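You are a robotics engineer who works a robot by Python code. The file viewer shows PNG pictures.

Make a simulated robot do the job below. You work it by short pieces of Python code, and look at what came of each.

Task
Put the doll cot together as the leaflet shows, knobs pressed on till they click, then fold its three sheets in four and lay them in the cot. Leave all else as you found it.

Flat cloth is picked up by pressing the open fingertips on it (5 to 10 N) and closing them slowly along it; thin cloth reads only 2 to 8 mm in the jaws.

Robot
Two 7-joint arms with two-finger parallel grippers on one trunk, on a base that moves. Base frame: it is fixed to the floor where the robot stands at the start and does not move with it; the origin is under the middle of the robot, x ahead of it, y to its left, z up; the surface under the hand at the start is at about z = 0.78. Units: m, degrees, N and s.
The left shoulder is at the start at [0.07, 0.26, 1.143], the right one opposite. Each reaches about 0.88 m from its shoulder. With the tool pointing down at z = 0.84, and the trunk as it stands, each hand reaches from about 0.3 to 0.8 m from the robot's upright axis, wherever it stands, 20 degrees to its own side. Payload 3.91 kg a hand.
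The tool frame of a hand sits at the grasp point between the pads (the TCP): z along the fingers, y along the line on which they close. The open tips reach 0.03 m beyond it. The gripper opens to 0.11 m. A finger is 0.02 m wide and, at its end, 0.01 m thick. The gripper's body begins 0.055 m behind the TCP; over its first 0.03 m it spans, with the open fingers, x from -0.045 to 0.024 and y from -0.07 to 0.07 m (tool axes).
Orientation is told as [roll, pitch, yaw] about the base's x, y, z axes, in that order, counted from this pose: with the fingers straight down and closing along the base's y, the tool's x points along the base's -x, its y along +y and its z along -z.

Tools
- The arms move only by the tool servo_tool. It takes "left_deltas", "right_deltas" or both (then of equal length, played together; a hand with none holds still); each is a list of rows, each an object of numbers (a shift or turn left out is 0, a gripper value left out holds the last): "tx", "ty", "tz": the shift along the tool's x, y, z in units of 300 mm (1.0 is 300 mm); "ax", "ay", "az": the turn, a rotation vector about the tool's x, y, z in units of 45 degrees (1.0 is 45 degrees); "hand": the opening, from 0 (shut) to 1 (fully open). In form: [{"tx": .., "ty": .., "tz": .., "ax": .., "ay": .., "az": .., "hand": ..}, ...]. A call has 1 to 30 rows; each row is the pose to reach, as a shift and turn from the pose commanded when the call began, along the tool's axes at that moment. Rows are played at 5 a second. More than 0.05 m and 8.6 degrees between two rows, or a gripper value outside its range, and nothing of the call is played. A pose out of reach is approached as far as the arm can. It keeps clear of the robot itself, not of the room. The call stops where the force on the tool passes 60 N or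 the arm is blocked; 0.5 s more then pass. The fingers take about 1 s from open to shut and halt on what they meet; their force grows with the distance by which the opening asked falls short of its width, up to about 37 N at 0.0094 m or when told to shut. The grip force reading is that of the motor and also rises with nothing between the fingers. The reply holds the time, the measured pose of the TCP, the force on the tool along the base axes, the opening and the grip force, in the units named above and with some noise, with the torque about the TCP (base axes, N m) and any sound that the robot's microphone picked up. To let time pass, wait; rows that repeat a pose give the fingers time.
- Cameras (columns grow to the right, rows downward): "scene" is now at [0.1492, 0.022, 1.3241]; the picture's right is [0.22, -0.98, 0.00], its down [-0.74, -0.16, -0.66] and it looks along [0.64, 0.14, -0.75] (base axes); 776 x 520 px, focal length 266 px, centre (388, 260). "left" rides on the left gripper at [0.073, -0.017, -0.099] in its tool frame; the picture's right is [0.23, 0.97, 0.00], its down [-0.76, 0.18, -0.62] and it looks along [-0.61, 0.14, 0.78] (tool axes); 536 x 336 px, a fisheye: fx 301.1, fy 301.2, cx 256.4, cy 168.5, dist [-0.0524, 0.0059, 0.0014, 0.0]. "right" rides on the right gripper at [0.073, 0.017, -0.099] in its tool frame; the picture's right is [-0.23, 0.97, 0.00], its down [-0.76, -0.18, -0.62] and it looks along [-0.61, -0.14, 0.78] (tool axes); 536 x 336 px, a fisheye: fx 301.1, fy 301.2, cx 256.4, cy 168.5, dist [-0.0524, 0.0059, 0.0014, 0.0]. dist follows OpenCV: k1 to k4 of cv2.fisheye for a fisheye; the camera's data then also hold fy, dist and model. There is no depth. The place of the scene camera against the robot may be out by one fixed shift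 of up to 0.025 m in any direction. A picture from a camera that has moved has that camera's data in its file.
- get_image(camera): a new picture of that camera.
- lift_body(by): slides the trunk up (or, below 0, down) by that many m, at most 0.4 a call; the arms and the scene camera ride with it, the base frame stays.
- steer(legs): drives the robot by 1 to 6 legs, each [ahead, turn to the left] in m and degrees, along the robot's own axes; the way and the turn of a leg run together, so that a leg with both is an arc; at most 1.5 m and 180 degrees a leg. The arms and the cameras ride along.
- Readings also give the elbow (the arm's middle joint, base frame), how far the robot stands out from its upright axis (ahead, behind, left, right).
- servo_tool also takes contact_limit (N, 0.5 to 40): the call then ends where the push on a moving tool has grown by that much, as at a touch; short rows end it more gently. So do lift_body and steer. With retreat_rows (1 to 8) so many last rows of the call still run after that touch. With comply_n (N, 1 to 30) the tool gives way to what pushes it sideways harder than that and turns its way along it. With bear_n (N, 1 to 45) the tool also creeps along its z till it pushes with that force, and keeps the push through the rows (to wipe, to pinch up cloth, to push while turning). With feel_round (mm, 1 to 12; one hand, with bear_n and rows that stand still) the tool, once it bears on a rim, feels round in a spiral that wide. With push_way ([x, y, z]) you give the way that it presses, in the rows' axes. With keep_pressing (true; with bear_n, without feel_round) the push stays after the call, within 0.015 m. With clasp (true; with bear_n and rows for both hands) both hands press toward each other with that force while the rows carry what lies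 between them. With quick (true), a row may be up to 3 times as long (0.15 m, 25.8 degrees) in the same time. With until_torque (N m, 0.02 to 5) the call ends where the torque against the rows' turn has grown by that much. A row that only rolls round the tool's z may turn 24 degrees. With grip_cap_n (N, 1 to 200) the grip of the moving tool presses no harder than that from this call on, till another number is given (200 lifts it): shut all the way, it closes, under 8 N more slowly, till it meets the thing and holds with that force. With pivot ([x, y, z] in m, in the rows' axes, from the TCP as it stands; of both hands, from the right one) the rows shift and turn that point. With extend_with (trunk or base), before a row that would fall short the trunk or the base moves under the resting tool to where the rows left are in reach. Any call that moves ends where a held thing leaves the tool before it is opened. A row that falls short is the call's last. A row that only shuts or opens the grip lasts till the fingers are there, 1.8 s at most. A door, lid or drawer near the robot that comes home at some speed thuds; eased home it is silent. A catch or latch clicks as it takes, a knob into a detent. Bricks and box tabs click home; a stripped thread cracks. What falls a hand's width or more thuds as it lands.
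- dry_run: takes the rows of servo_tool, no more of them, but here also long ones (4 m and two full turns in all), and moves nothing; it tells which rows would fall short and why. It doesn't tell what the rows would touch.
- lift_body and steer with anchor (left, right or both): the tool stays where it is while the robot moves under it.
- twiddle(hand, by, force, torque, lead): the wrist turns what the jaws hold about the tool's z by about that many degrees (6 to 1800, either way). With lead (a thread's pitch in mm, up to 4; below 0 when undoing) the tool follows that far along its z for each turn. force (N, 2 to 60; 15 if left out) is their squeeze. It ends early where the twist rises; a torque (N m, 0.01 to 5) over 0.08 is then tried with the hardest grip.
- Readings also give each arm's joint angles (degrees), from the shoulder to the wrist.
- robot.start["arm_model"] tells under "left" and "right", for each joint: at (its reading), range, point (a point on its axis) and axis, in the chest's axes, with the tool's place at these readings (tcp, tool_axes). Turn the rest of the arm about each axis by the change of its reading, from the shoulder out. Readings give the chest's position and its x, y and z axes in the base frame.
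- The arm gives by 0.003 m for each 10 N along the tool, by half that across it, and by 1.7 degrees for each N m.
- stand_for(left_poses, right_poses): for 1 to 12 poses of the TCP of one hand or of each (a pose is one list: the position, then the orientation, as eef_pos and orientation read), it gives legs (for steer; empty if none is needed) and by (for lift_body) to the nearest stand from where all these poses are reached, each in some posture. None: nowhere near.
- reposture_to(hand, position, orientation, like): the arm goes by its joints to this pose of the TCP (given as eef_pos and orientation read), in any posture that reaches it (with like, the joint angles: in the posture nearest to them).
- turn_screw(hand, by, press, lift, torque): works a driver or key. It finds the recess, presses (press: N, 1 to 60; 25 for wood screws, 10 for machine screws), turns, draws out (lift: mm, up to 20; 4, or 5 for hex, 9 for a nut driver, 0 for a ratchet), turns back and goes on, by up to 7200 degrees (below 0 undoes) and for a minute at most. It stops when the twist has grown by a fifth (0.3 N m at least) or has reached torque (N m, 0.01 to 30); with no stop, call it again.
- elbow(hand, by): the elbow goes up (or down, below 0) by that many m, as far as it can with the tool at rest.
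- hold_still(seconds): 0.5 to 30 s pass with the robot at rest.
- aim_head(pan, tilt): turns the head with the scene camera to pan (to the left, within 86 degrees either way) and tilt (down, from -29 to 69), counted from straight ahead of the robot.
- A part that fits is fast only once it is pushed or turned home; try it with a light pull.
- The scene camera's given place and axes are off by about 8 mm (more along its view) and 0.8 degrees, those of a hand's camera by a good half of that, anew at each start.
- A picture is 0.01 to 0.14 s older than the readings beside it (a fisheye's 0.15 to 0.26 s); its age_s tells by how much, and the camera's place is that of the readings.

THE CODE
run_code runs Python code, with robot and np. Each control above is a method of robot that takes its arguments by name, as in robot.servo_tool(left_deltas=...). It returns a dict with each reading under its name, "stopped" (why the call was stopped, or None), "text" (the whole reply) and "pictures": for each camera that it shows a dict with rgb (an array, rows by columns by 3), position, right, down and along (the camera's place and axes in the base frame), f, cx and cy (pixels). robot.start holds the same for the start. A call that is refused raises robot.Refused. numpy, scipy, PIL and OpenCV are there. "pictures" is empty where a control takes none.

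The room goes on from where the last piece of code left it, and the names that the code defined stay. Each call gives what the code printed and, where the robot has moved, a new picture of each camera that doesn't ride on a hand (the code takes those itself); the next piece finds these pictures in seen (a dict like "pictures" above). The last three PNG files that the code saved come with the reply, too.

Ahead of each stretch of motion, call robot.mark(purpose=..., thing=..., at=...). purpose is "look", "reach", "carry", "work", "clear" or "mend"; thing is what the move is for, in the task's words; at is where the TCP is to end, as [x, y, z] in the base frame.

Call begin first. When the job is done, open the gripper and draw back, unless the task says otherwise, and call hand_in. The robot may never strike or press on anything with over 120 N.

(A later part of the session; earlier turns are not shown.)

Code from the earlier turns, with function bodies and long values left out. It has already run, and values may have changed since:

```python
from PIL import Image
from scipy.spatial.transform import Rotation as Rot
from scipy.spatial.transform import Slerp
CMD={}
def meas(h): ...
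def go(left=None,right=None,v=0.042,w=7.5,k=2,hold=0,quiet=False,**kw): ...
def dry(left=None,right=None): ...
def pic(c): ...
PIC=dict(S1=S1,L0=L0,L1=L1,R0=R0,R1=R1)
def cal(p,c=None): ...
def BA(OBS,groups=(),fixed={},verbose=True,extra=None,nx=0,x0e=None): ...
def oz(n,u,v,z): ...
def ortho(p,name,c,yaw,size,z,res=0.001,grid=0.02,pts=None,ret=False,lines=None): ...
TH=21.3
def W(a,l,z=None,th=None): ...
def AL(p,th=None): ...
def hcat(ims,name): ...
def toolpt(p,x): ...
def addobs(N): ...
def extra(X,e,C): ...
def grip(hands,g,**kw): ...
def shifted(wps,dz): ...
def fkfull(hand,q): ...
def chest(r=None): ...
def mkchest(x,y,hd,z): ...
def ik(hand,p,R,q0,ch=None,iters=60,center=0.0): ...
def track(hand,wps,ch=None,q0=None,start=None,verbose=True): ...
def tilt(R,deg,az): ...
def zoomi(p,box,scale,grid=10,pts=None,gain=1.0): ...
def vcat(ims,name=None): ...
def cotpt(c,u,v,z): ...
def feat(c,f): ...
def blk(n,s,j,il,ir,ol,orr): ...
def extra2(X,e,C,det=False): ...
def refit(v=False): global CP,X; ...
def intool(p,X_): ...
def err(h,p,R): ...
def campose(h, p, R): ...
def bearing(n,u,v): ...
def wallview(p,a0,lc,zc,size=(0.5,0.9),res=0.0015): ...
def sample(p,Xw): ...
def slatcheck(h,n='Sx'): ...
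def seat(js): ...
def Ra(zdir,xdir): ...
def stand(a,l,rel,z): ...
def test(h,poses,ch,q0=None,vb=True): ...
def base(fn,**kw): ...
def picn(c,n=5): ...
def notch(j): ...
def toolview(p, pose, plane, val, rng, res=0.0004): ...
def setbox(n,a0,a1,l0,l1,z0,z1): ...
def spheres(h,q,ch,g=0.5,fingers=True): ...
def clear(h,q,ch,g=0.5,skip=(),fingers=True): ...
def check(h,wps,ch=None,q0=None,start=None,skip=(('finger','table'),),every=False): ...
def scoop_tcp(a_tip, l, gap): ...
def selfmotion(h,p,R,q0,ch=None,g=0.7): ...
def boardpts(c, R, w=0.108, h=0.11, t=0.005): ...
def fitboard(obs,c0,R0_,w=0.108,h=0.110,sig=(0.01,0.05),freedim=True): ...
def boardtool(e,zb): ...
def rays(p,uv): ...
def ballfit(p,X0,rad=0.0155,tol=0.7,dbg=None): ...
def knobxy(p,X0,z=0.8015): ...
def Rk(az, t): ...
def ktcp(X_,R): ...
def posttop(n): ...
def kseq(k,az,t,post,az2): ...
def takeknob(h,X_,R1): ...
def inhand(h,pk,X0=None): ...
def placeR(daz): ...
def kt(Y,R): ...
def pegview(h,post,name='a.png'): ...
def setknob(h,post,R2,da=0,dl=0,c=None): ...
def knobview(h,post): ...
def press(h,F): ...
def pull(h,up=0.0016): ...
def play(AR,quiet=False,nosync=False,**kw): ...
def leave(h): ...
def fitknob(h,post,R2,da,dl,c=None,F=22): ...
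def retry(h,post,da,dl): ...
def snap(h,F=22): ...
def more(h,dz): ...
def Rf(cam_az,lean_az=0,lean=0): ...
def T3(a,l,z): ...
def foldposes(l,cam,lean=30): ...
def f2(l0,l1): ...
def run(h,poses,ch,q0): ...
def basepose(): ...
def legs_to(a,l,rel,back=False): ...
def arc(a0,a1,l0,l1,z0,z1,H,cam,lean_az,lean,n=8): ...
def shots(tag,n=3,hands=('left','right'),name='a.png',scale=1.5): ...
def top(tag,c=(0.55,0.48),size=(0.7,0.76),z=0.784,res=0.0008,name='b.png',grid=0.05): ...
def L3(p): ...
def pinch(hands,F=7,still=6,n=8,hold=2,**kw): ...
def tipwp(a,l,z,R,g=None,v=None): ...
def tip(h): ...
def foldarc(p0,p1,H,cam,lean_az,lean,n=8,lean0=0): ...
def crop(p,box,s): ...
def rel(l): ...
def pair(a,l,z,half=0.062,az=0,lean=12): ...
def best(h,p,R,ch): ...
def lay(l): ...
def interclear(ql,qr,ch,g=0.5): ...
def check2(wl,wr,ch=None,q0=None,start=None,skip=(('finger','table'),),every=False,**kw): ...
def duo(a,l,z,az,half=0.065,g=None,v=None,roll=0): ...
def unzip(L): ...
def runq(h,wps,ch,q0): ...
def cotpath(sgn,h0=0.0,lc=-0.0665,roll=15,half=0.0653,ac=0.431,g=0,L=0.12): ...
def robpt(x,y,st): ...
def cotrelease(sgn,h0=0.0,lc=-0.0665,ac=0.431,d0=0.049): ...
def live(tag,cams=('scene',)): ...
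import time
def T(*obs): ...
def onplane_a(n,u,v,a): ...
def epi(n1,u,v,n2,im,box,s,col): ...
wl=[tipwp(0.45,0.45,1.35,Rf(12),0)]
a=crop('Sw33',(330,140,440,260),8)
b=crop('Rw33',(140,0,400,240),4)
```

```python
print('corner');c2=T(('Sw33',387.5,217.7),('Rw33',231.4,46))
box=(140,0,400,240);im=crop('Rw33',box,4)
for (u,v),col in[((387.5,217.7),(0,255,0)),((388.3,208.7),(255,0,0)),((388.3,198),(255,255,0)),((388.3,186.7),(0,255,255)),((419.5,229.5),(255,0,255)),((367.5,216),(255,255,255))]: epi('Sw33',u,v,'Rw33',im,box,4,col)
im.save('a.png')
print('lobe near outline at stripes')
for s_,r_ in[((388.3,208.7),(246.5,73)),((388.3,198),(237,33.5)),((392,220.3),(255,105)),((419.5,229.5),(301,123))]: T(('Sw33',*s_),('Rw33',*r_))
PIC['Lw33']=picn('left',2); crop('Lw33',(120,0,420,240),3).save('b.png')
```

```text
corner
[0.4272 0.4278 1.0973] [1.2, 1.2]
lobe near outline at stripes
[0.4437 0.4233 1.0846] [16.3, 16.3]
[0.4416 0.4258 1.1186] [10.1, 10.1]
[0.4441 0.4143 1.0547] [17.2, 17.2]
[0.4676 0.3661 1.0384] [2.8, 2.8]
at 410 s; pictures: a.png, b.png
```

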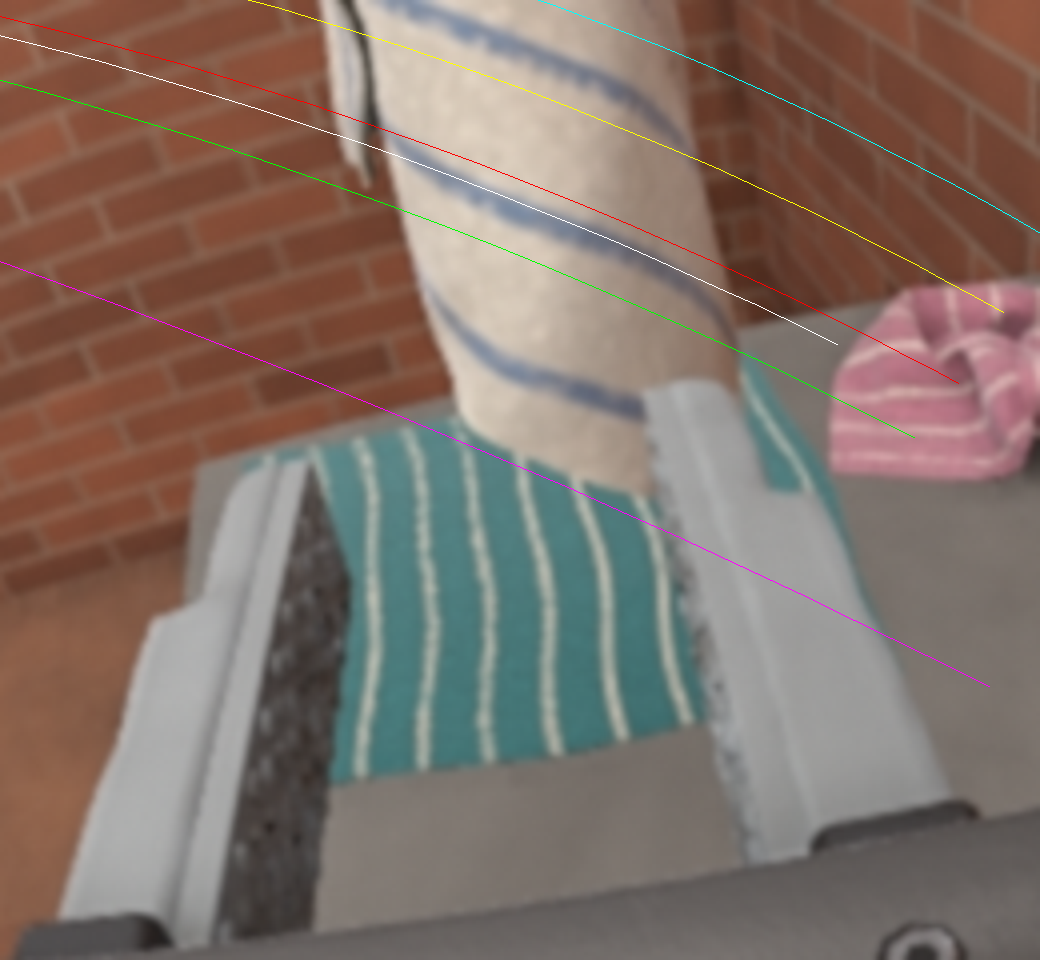

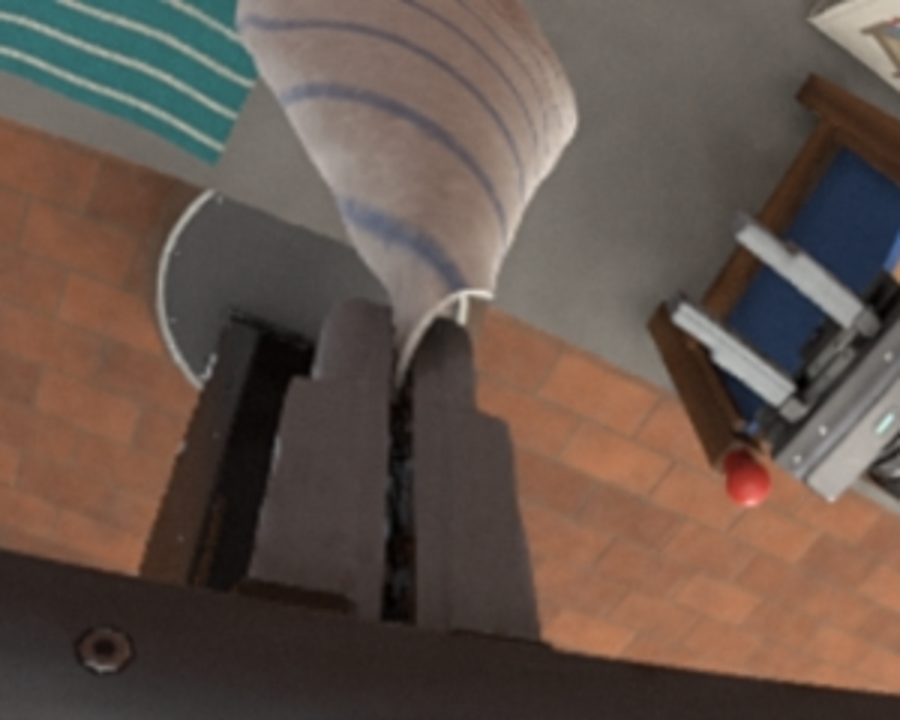

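```python
robot.mark(purpose='mend',thing='white striped sheet',at=L3(T3(0.417,0.423,1.112)))
az=66;d=np.array([np.cos(np.radians(az)),np.sin(np.radians(az))]);Rg=Rk(az,84);c=np.array([0.4195,0.428]);g=0.026/0.11
wr=[tipwp(*(c-d*0.07),1.114,Rg,g),tipwp(*(c-d*0.015),1.110,Rg,g,0.02),tipwp(*(c+d*0.024),1.108,Rg,g,0.012)]
check2([(CMD['left'][0],CMD['left'][1],None)],wr); go(right=wr,v=0.03,k=1,quiet=True)
shots('w34',n=1,scale=2,hands=('right',),name='b.png')
r=grip(['right'],0)
shots('w35',n=2,scale=2,hands=('right',))
```

```text
11 rows; inter (0.157, 'finger', 'cam') ik {'left': 0.001, 'right': 0.0} clear {'left': (0.375, 'cam', 'wall'), 'right': (0.032, 'fore', 'NL')}
  end [ 151.  -11. -146.   63.  -67.   81.  -21.] [  58.   29.  -72.  121.  -12.  -26. -112.]
t 414.2 stopped: None base [-0.2079, 0.3113, 21.5] chest z 1.2522
  right [0.236, 0.5442, 1.1104] [0.5, 83.8, -92.0] F [0.0, -0.9, 0.1] T [-0.02, 0.06, 0.06] w 0.0 gf 26.6 q [59.1, 29.3, -73.2, 121.0, -11.2, -25.1, -111.8] el [0.292, 0.056, 1.083]
  >> right joints allow a turn about the tool's z of: [290.0, -60.0]
at 415 s; pictures: scene, b.png, a.png
```

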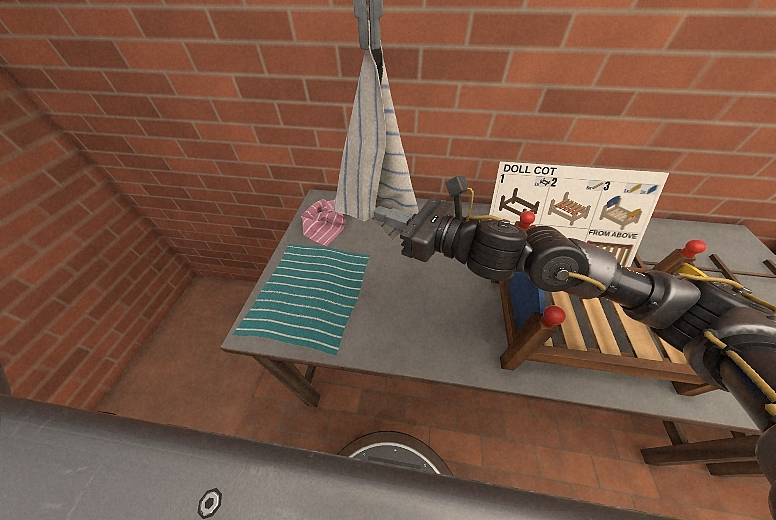

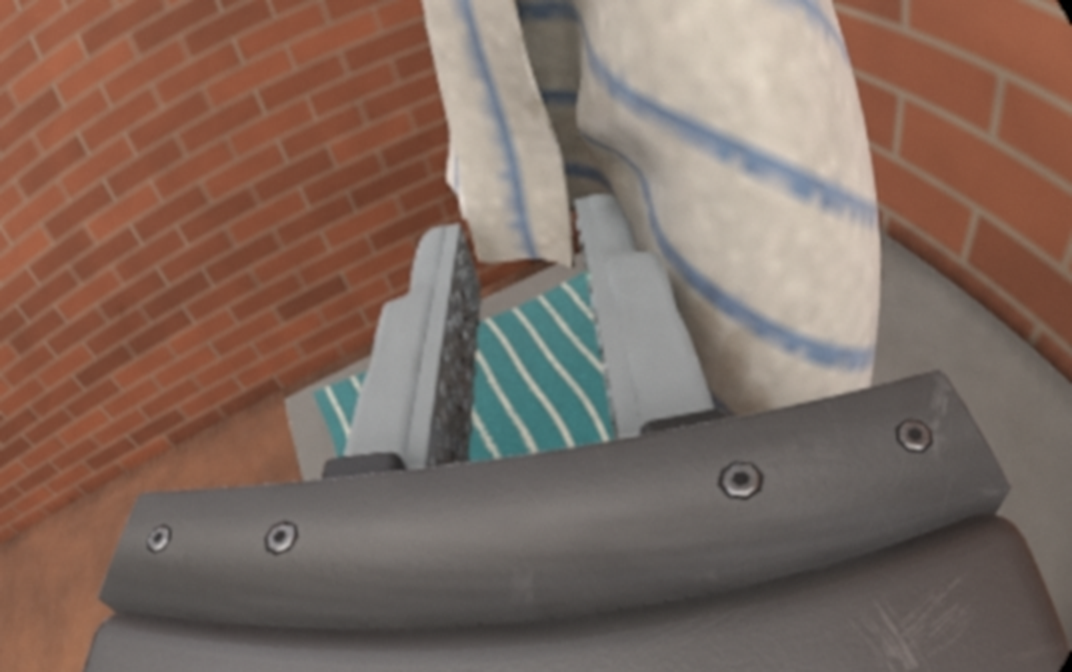

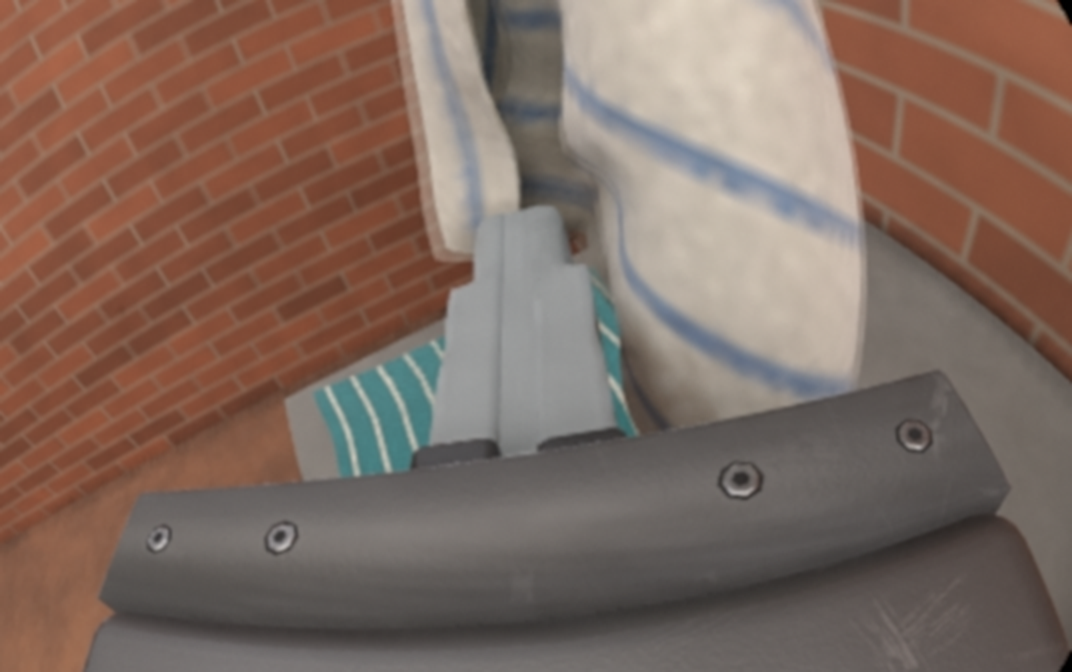

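```python
robot.mark(purpose='mend',thing='white striped sheet',at=L3(T3(0.41,0.42,1.112)))
n_=np.array([np.sin(np.radians(az)),-np.cos(np.radians(az))])   # toward the far finger
go(right=[tipwp(*(c+d*0.0-n_*0.009),1.108,Rg,0.044/0.11,0.008)],k=1,quiet=True)
time.sleep(2.0)
PIC['Sw36']=picn('scene',3);PIC['Rw36']=picn('right',3)
a=crop('Sw36',(330,140,440,260),8);b=crop('Rw36',(140,0,400,240),4)
Image.fromarray(np.hstack([np.array(a),np.array(b)])).save('a.png'); print(tip('right'))
```

```text
[0.4112 0.4301 1.1077]
at 421 s; pictures: scene, a.png
```

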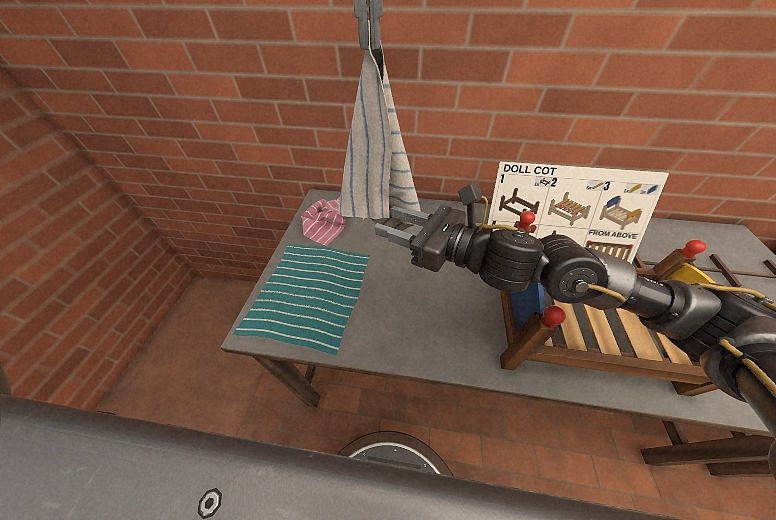

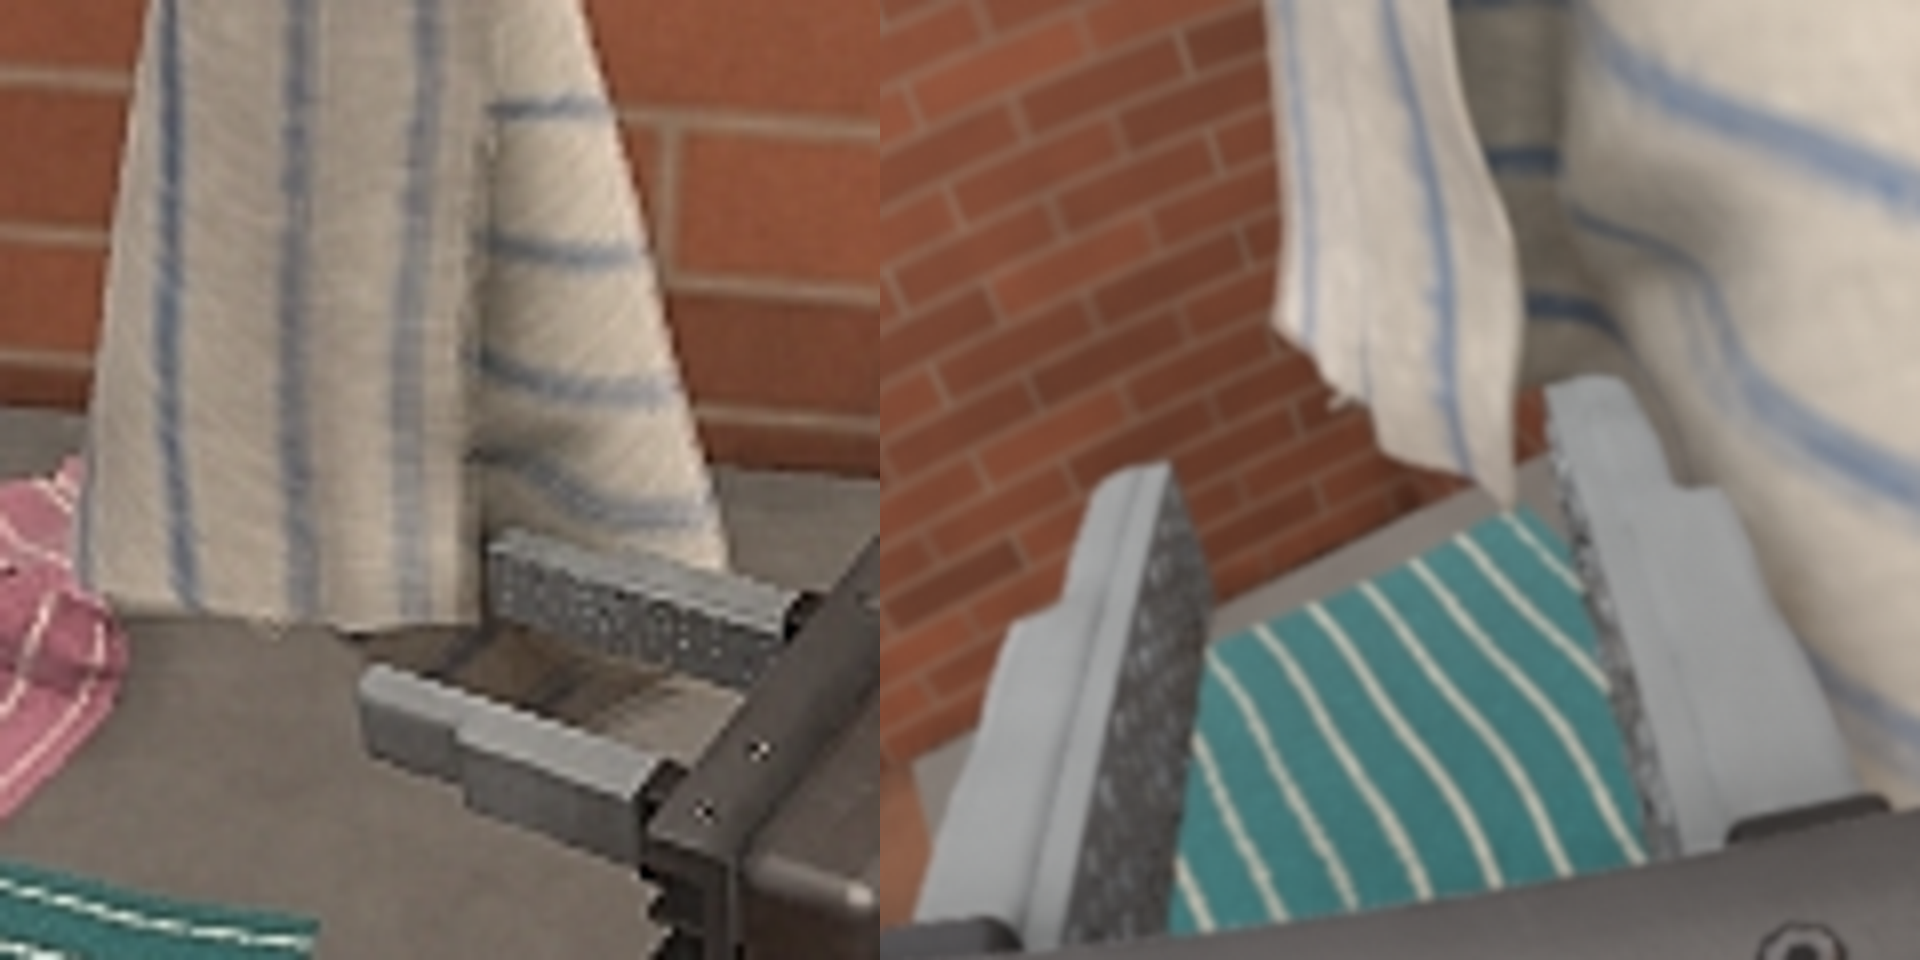

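```python
time.sleep(2.4)
ims=[]
for i in range(3):
    live('w37',('right','scene')); ims.append(np.vstack([np.array(crop('Rw37',(220,60,340,150),5)),np.array(crop('Sw37',(360,195,420,240),10))]))
Image.fromarray(np.hstack(ims)).save('a.png')
```

```text
at 421 s; pictures: a.png
```

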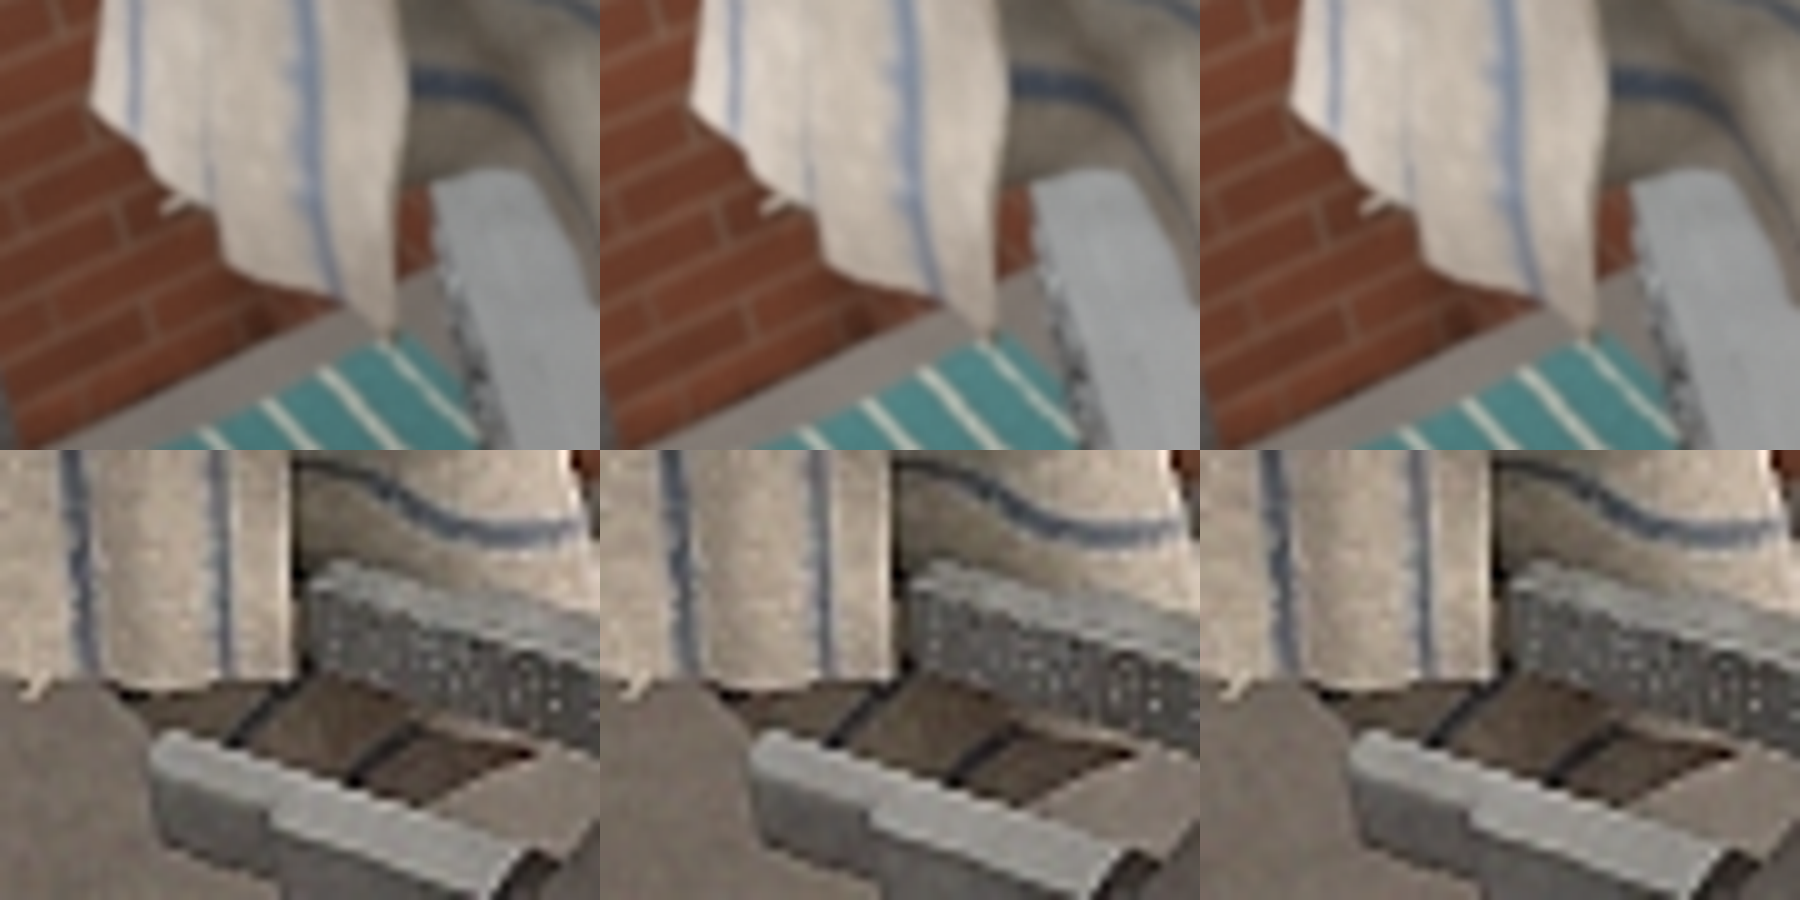

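```python
c3=T(('Rw37',220+388/5-.5,60+340/5-.5),('Sw37',360+292/10-.5,195+(678-450)/10-.5))
e3=T(('Rw37',220+338/5-.5,60+298/5-.5),('Sw37',360+228/10-.5,195+(678-450)/10-.5))
p_,R_=meas('right'); tp=p_+0.03*R_[:,2]
for q in(c3,e3): print('tool coords from tips',(R_.T@(T3(*q)-tp)).round(4))
q=tip('right')
go(right=[tipwp(*(q[:2]+n_*0.003+d*0.003),1.108,Rg,None,0.008),tipwp(*(q[:2]+n_*0.004+d*0.026),1.108,Rg,None,0.008)],k=1,quiet=True)
shots('w38',n=1,scale=2,hands=('right',),name='b.png')
```

```text
[0.4271 0.4256 1.0978] [1.0, 1.0]
[0.4279 0.438  1.0957] [1.0, 1.0]
tool coords from tips [-0.0095  0.0164  0.0033]
tool coords from tips [-0.0104  0.012   0.0151]
at 423 s; pictures: scene, b.png
```

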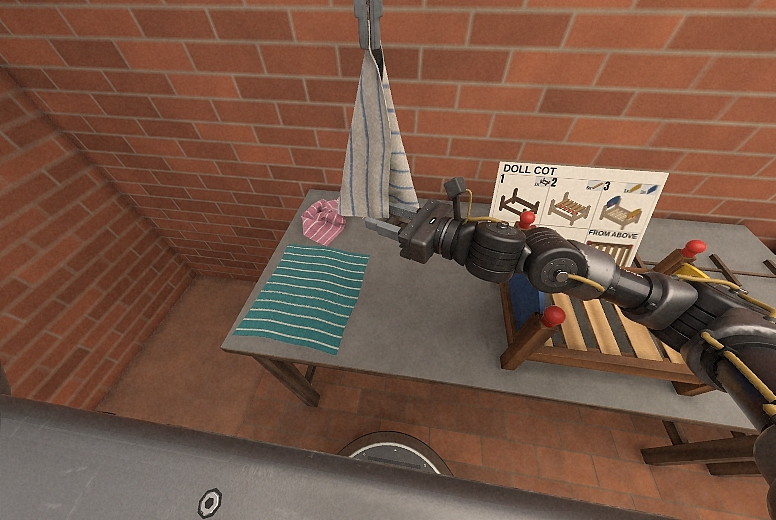

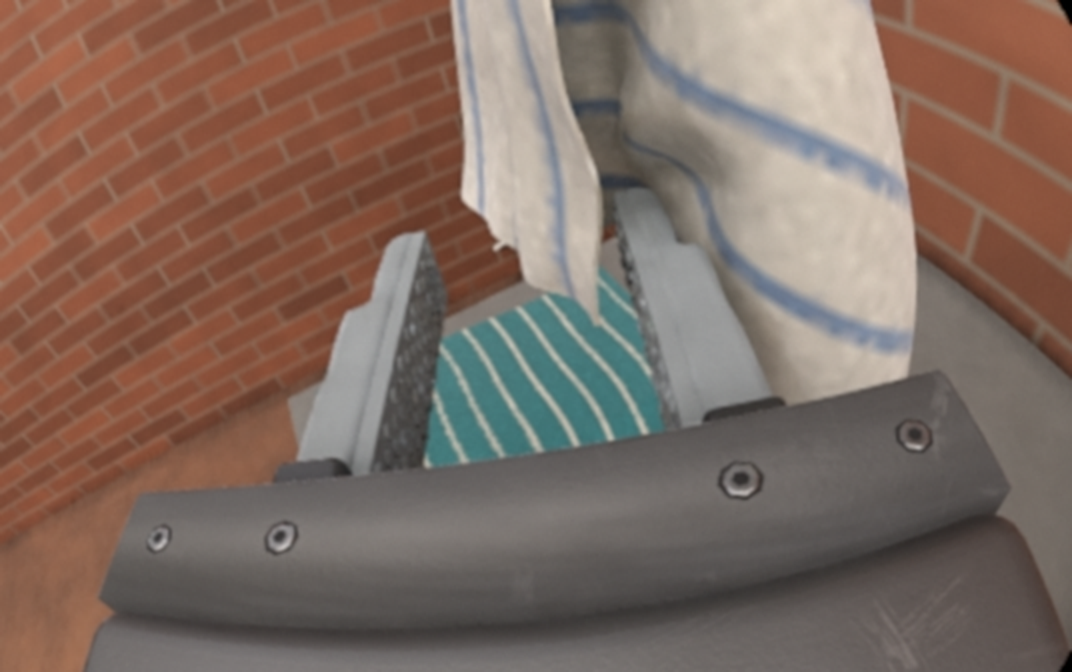

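```python
r=grip(['right'],0)
def Rl2(cam,toward,out): return tilt(Rf(cam,180,toward),out,TH+90+180)
if r['right_width']>0.0008:
    robot.mark(purpose='mend',thing='white striped sheet',at=L3(T3(0.58,0.225,1.2)))
    wl=[tipwp(0.50,0.47,1.27,Rl2(50,8,8),0),tipwp(0.60,0.468,1.17,Rl2(90,20,18),0)]
    wr=[tipwp(0.50,0.32,1.14,Rk(78,42),0),tipwp(0.60,0.224,1.17,Rf(90,180,20),0)]
    check2(wl,wr); go(left=wl,right=wr,k=3)
    PIC['Sw39']=picn('scene',2); crop('Sw39',(280,60,560,320),4).save('b.png'); shots('w39',n=1)
```

```text
t 424.4 stopped: None base [-0.2079, 0.3113, 21.5] chest z 1.2522
  right [0.2319, 0.5449, 1.1112] [0.0, 83.8, -92.5] F [0.1, -0.8, 0.1] T [-0.03, 0.06, 0.08] w 0.002 gf 37.3 q [58.9, 29.0, -72.9, 121.5, -11.5, -25.9, -111.8] el [0.291, 0.058, 1.081]
  >> right joints allow a turn about the tool's z of: [290.0, -60.0]
14 rows; inter (0.117, 'finger', 'cam') ik {'left': 0.0, 'right': 0.0} clear {'left': (0.303, 'house', 'wall'), 'right': (0.046, 'fore', 'NL')}
  end [ 118.   18. -107.   76.  -62.   18.   69.] [ 122.   10. -114.   71.  -73.   18. -119.]
t 428.4 stopped: None base [-0.2079, 0.3113, 21.5] chest z 1.2524
  left [0.3769, 0.6576, 1.1969] [20.0, -18.6, -68.8] F [0.5, -4.1, 0.3] T [-0.13, -0.18, -0.06] w 0.002 gf 37.0 q [117.8, 18.2, -107.0, 76.6, -61.3, 18.4, 68.7] el [0.038, 0.783, 1.416]
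  right [0.4678, 0.4243, 1.1994] [20.0, 0.0, -68.5] F [-2.2, 4.6, 0.5] T [0.02, 0.02, -0.03] w 0.002 gf 36.6 q [122.6, 10.0, -115.8, 71.5, -71.3, 19.1, -118.1] el [0.271, 0.178, 1.444]
  >> left joints allow a turn about the tool's z of: [260.0, -110.0] | right joints allow a turn about the tool's z of: [290.0, -70.0]
at 431 s; pictures: scene, b.png, a.png
```

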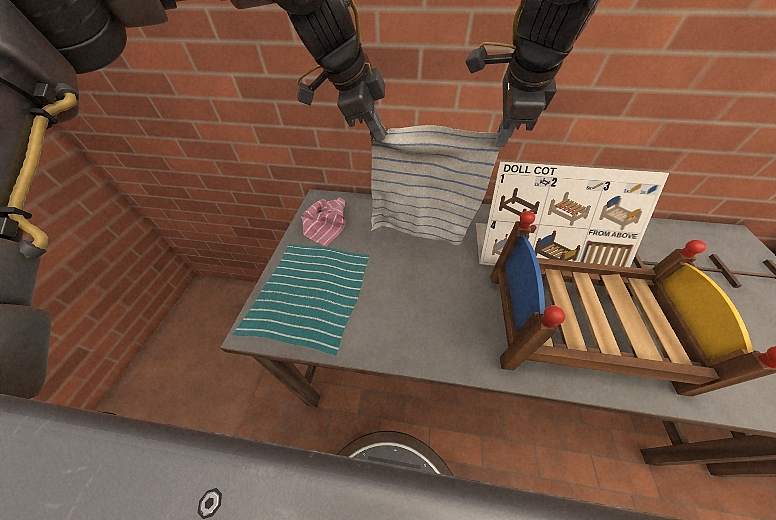

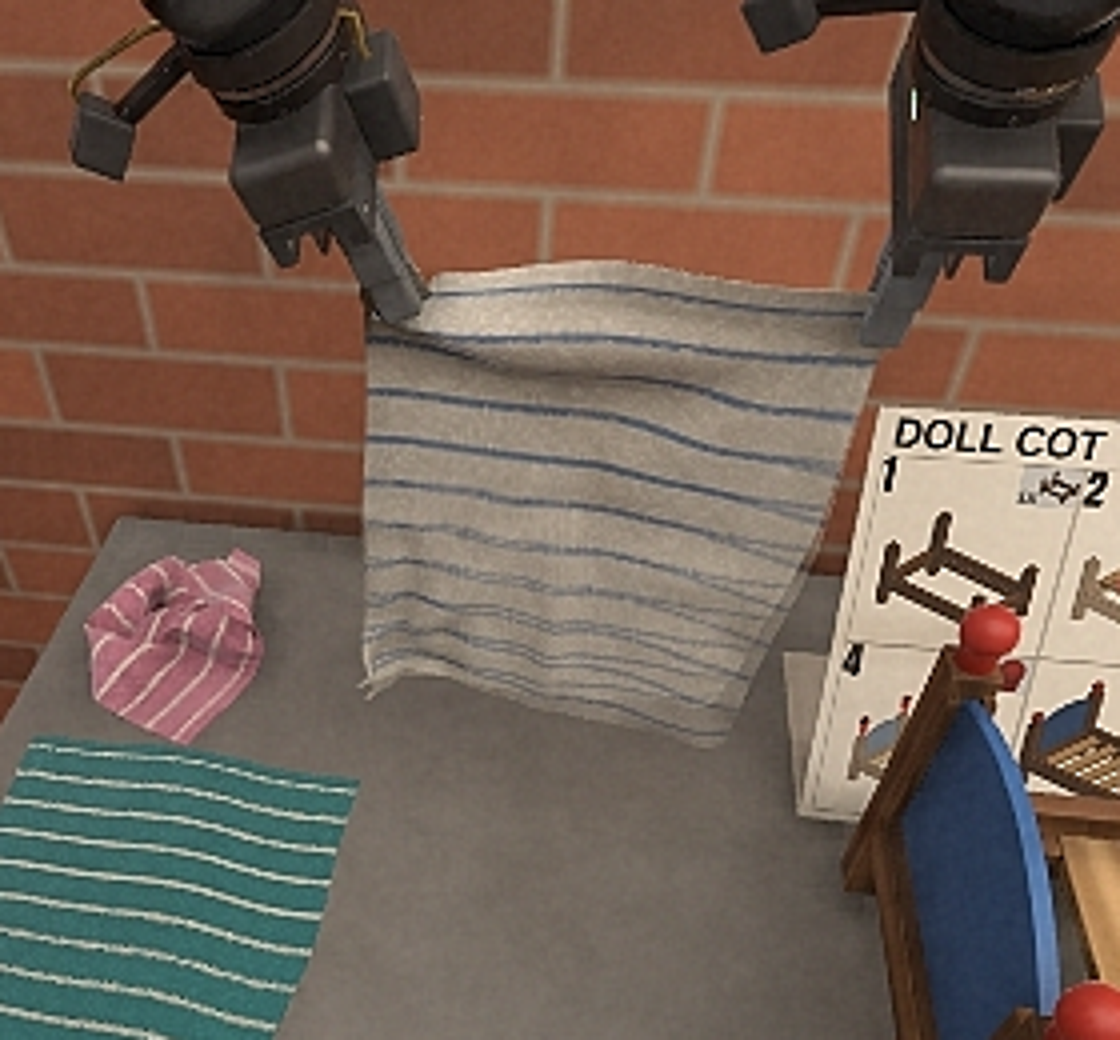

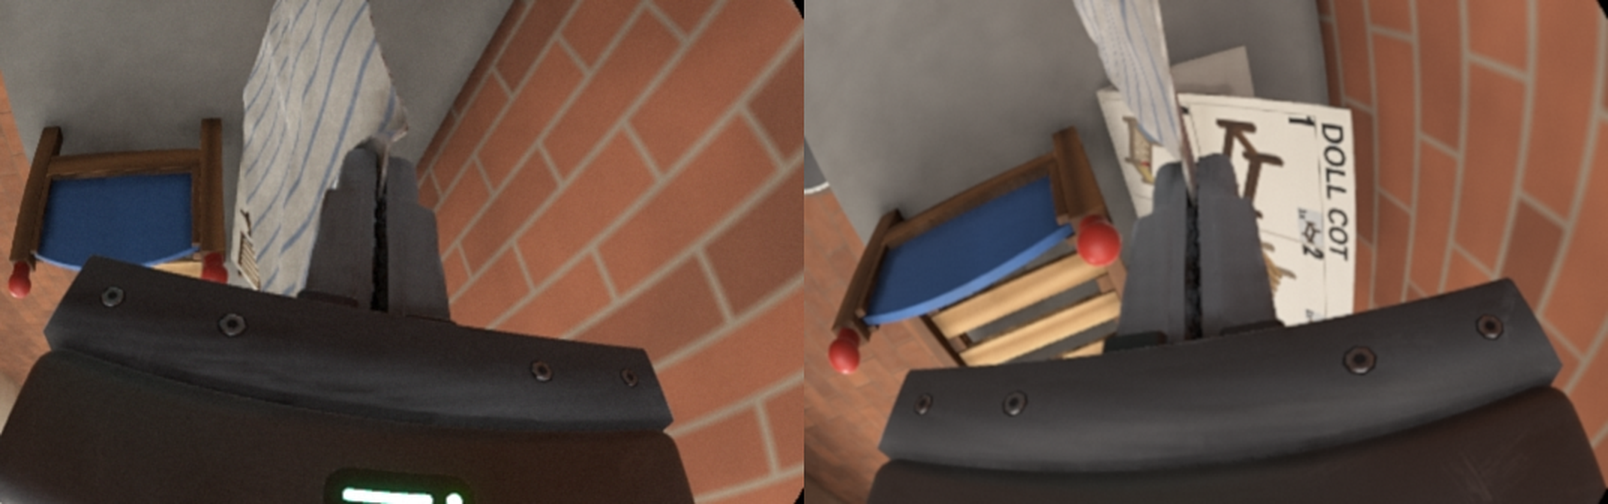

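```python
robot.mark(purpose='mend',thing='white striped sheet',at=L3(T3(0.505,0.225,0.97)))
def both(a,z,lean,v=None,lc=0.347,half=0.1205,out=18,g=0):
    return tipwp(a,lc+half,z,Rl2(90,lean,out),g,v),tipwp(a,lc-half,z,Rf(90,180,lean),g,v)
wl,wr=unzip([both(0.40,1.15,5,0.025),both(0.295,1.125,0,0.018),both(0.29,1.105,0,0.006),both(0.325,1.075,0,0.012),both(0.42,1.0,0,0.018),both(0.50,0.94,5,0.018)])
check2(wl,wr); dry(left=wl,right=wr)
go(left=wl,right=wr,k=2)
PIC['Sw40']=picn('scene',2); crop('Sw40',(300,220,520,390),5).save('b.png'); shots('w40',n=1)
```

```text
36 rows; inter (0.12, 'block', 'cam') ik {'left': 0.0, 'right': 0.0} clear {'left': (0.231, 'house', 'table'), 'right': (0.057, 'block', 'blue')}
  end [  95.   24. -107.   91.  -57.    6.   70.] [ 103.   14. -119.   89.  -63.    8. -105.]
36 rows: every row is in reach
t 440.6 stopped: None base [-0.2079, 0.3113, 21.5] chest z 1.2494
  left [0.291, 0.624, 0.9688] [5.1, -18.4, -68.3] F [0.1, -2.7, 0.8] T [-0.12, -0.2, 0.02] w 0.002 gf 36.9 q [96.5, 23.5, -107.8, 92.0, -55.5, 6.9, 71.3] el [0.05, 0.825, 1.28]
  right [0.3821, 0.3914, 0.9707] [5.0, -0.2, -68.7] F [-1.1, 3.1, -0.4] T [0.1, 0.01, -0.02] w 0.002 gf 36.9 q [105.3, 13.3, -121.7, 90.0, -61.0, 10.0, -103.3] el [0.316, 0.171, 1.333]
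  >> left joints allow a turn about the tool's z of: [260.0, -110.0] | right joints allow a turn about the tool's z of: [280.0, -80.0]
at 441 s; pictures: scene, b.png, a.png
```

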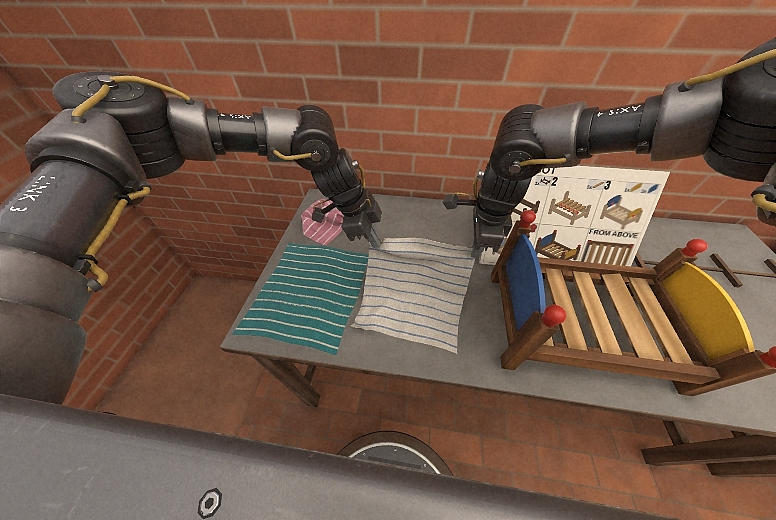

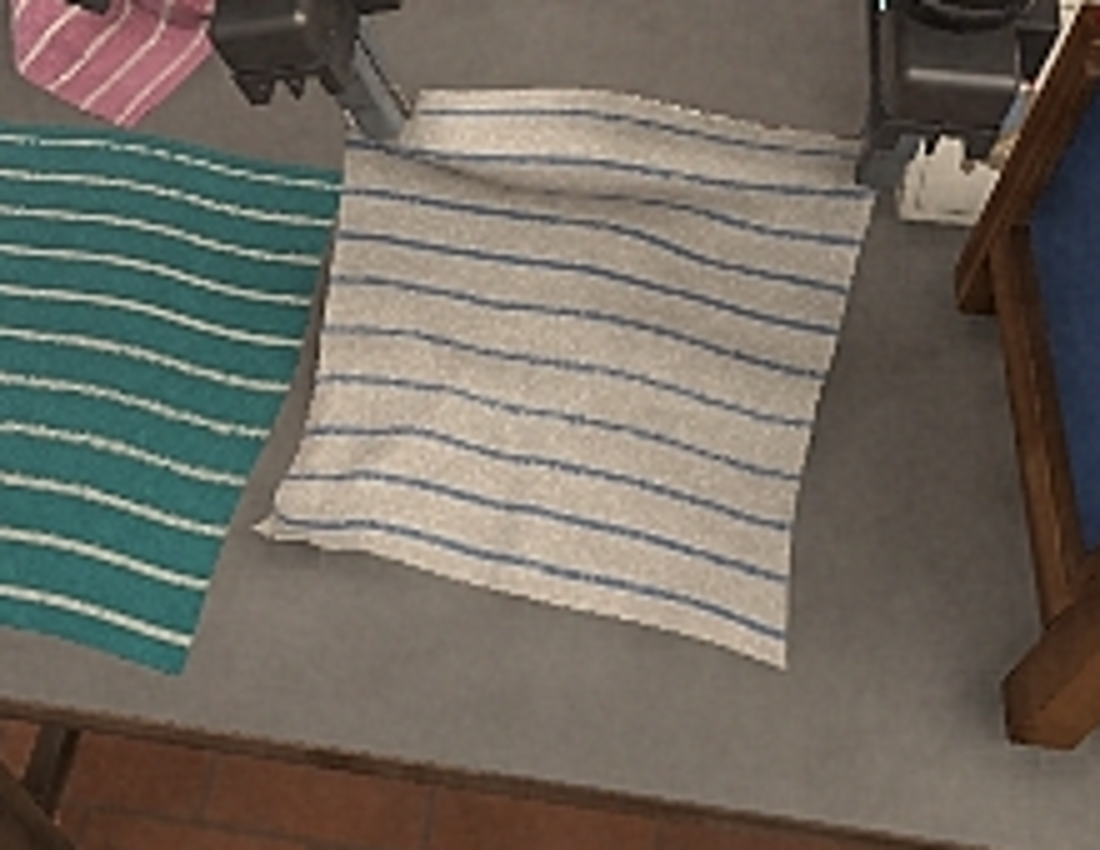

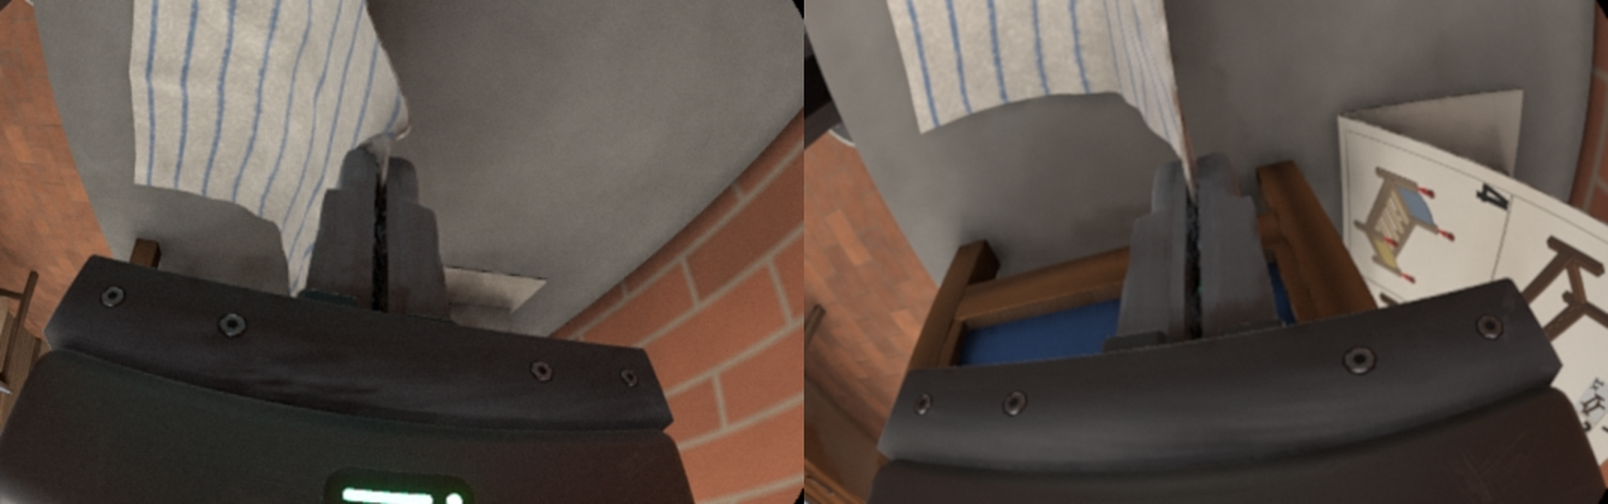

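```python
top('w40b',c=(0.42,0.37),size=(0.3,0.4),res=0.0004,z=0.782,name='a.png',grid=0.02); print(tip('left'),tip('right'))
```

```text
[0.5005 0.4663 0.9404] [0.5008 0.2258 0.9408]
at 441 s; pictures: a.png
```

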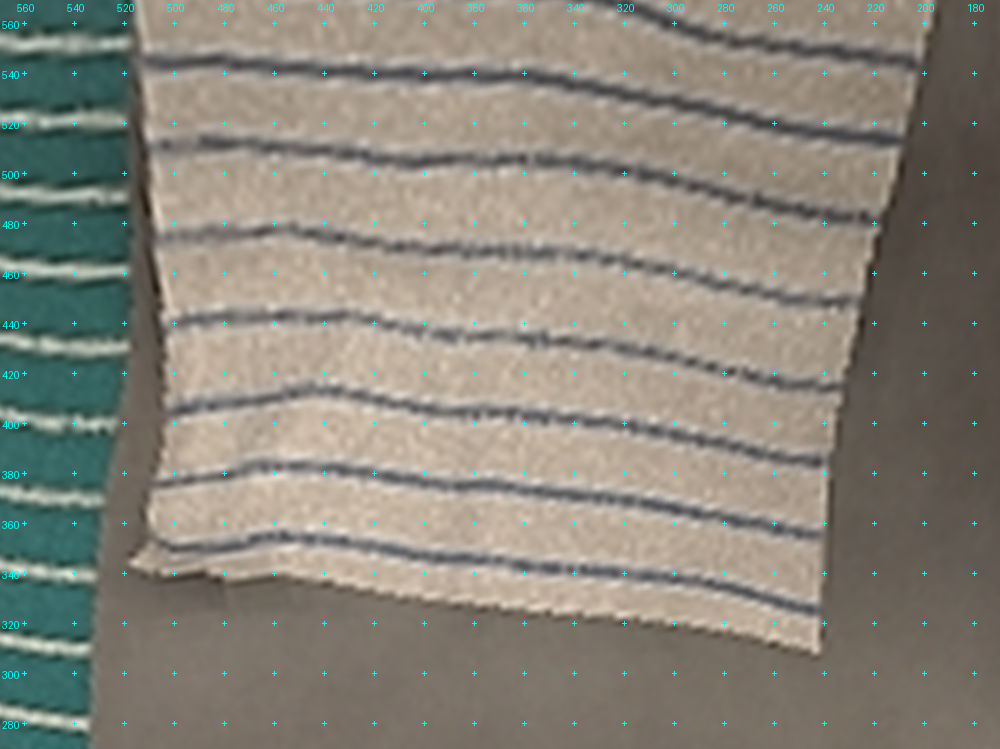

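```python
robot.mark(purpose='mend',thing='white striped sheet',at=L3(T3(0.33,0.25,0.82)))
RLe=Rf(-5,85,35);RRe=Rf(84.5,174.5,30)
wl=[tipwp(0.495,0.472,0.915,Rf(75,90,20),0),tipwp(0.44,0.480,0.865,Rf(35,88,28),0),tipwp(0.385,0.485,0.825,Rf(5,85,33),0),tipwp(0.362,0.487,0.80,RLe,0)]
wr=[tipwp(0.488,0.233,0.915,Rf(88,178,8),0),tipwp(0.428,0.242,0.865,Rf(86,176,18),0),tipwp(0.371,0.247,0.825,Rf(85,175,27),0),tipwp(0.348,0.249,0.80,RRe,0)]
# same number of rows per leg for both hands
def lock(wl,wr,ns):
    AR={'left':[],'right':[]}
    for h,wps in(('left',wl),('right',wr)):
        p0,R0,g0_=CMD[h]
        for wp,n in zip(wps,ns):
            p1,R1=wp[0],wp[1];g1=g0_ if wp[2] is None else wp[2]
            sl=Slerp([0,1],Rot.from_matrix([R0,R1]))
            for i in range(1,n+1): AR[h].append((p0+(p1-p0)*i/n,sl(i/n).as_matrix(),g0_+(g1-g0_)*i/n))
            p0,R0,g0_=p1,R1,g1
    return AR
AR=lock(wl,wr,[3,6,5,3])
check2(wl,wr)
r=play(AR)
print(tip('left'),tip('right'))
top('w41',c=(0.42,0.37),size=(0.3,0.4),res=0.0004,z=0.783,name='b.png',grid=0.02); shots('w41',n=2,scale=1.7)
```

```text
15 rows; inter (0.12, 'block', 'cam') ik {'left': 0.0, 'right': 0.0} clear {'left': (0.058, 'house', 'table'), 'right': (0.055, 'block', 'blue')}
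  end [  72.   40. -107.  104.  -36.    1.  -38.] [  84.   -3. -133.  120.  -79.  -48.  -42.]
t 444.9 stopped: None base [-0.2079, 0.3113, 21.5] chest z 1.2523
  left [0.1553, 0.6017, 0.8248] [34.8, 0.2, -163.6] F [-1.5, 0.8, 1.8] T [0.05, -0.1, 0.14] w 0.002 gf 36.8 q [81.9, 35.8, -124.9, 105.0, -22.8, 2.3, -33.0] el [-0.017, 0.881, 1.189]
  right [0.2198, 0.3523, 0.8261] [30.1, 0.0, -74.2] F [-0.7, 0.9, 0.9] T [-0.15, -0.01, -0.1] w 0.002 gf 36.8 q [85.4, -4.5, -135.7, 120.3, -75.3, -48.5, -41.6] el [0.282, 0.278, 1.2]
  >> left joints allow a turn about the tool's z of: [140.0, -210.0] | right joints allow a turn about the tool's z of: [210.0, -130.0]
[0.3619 0.4871 0.8002] [0.3477 0.247  0.8001]
at 445 s; pictures: scene, b.png, a.png
```

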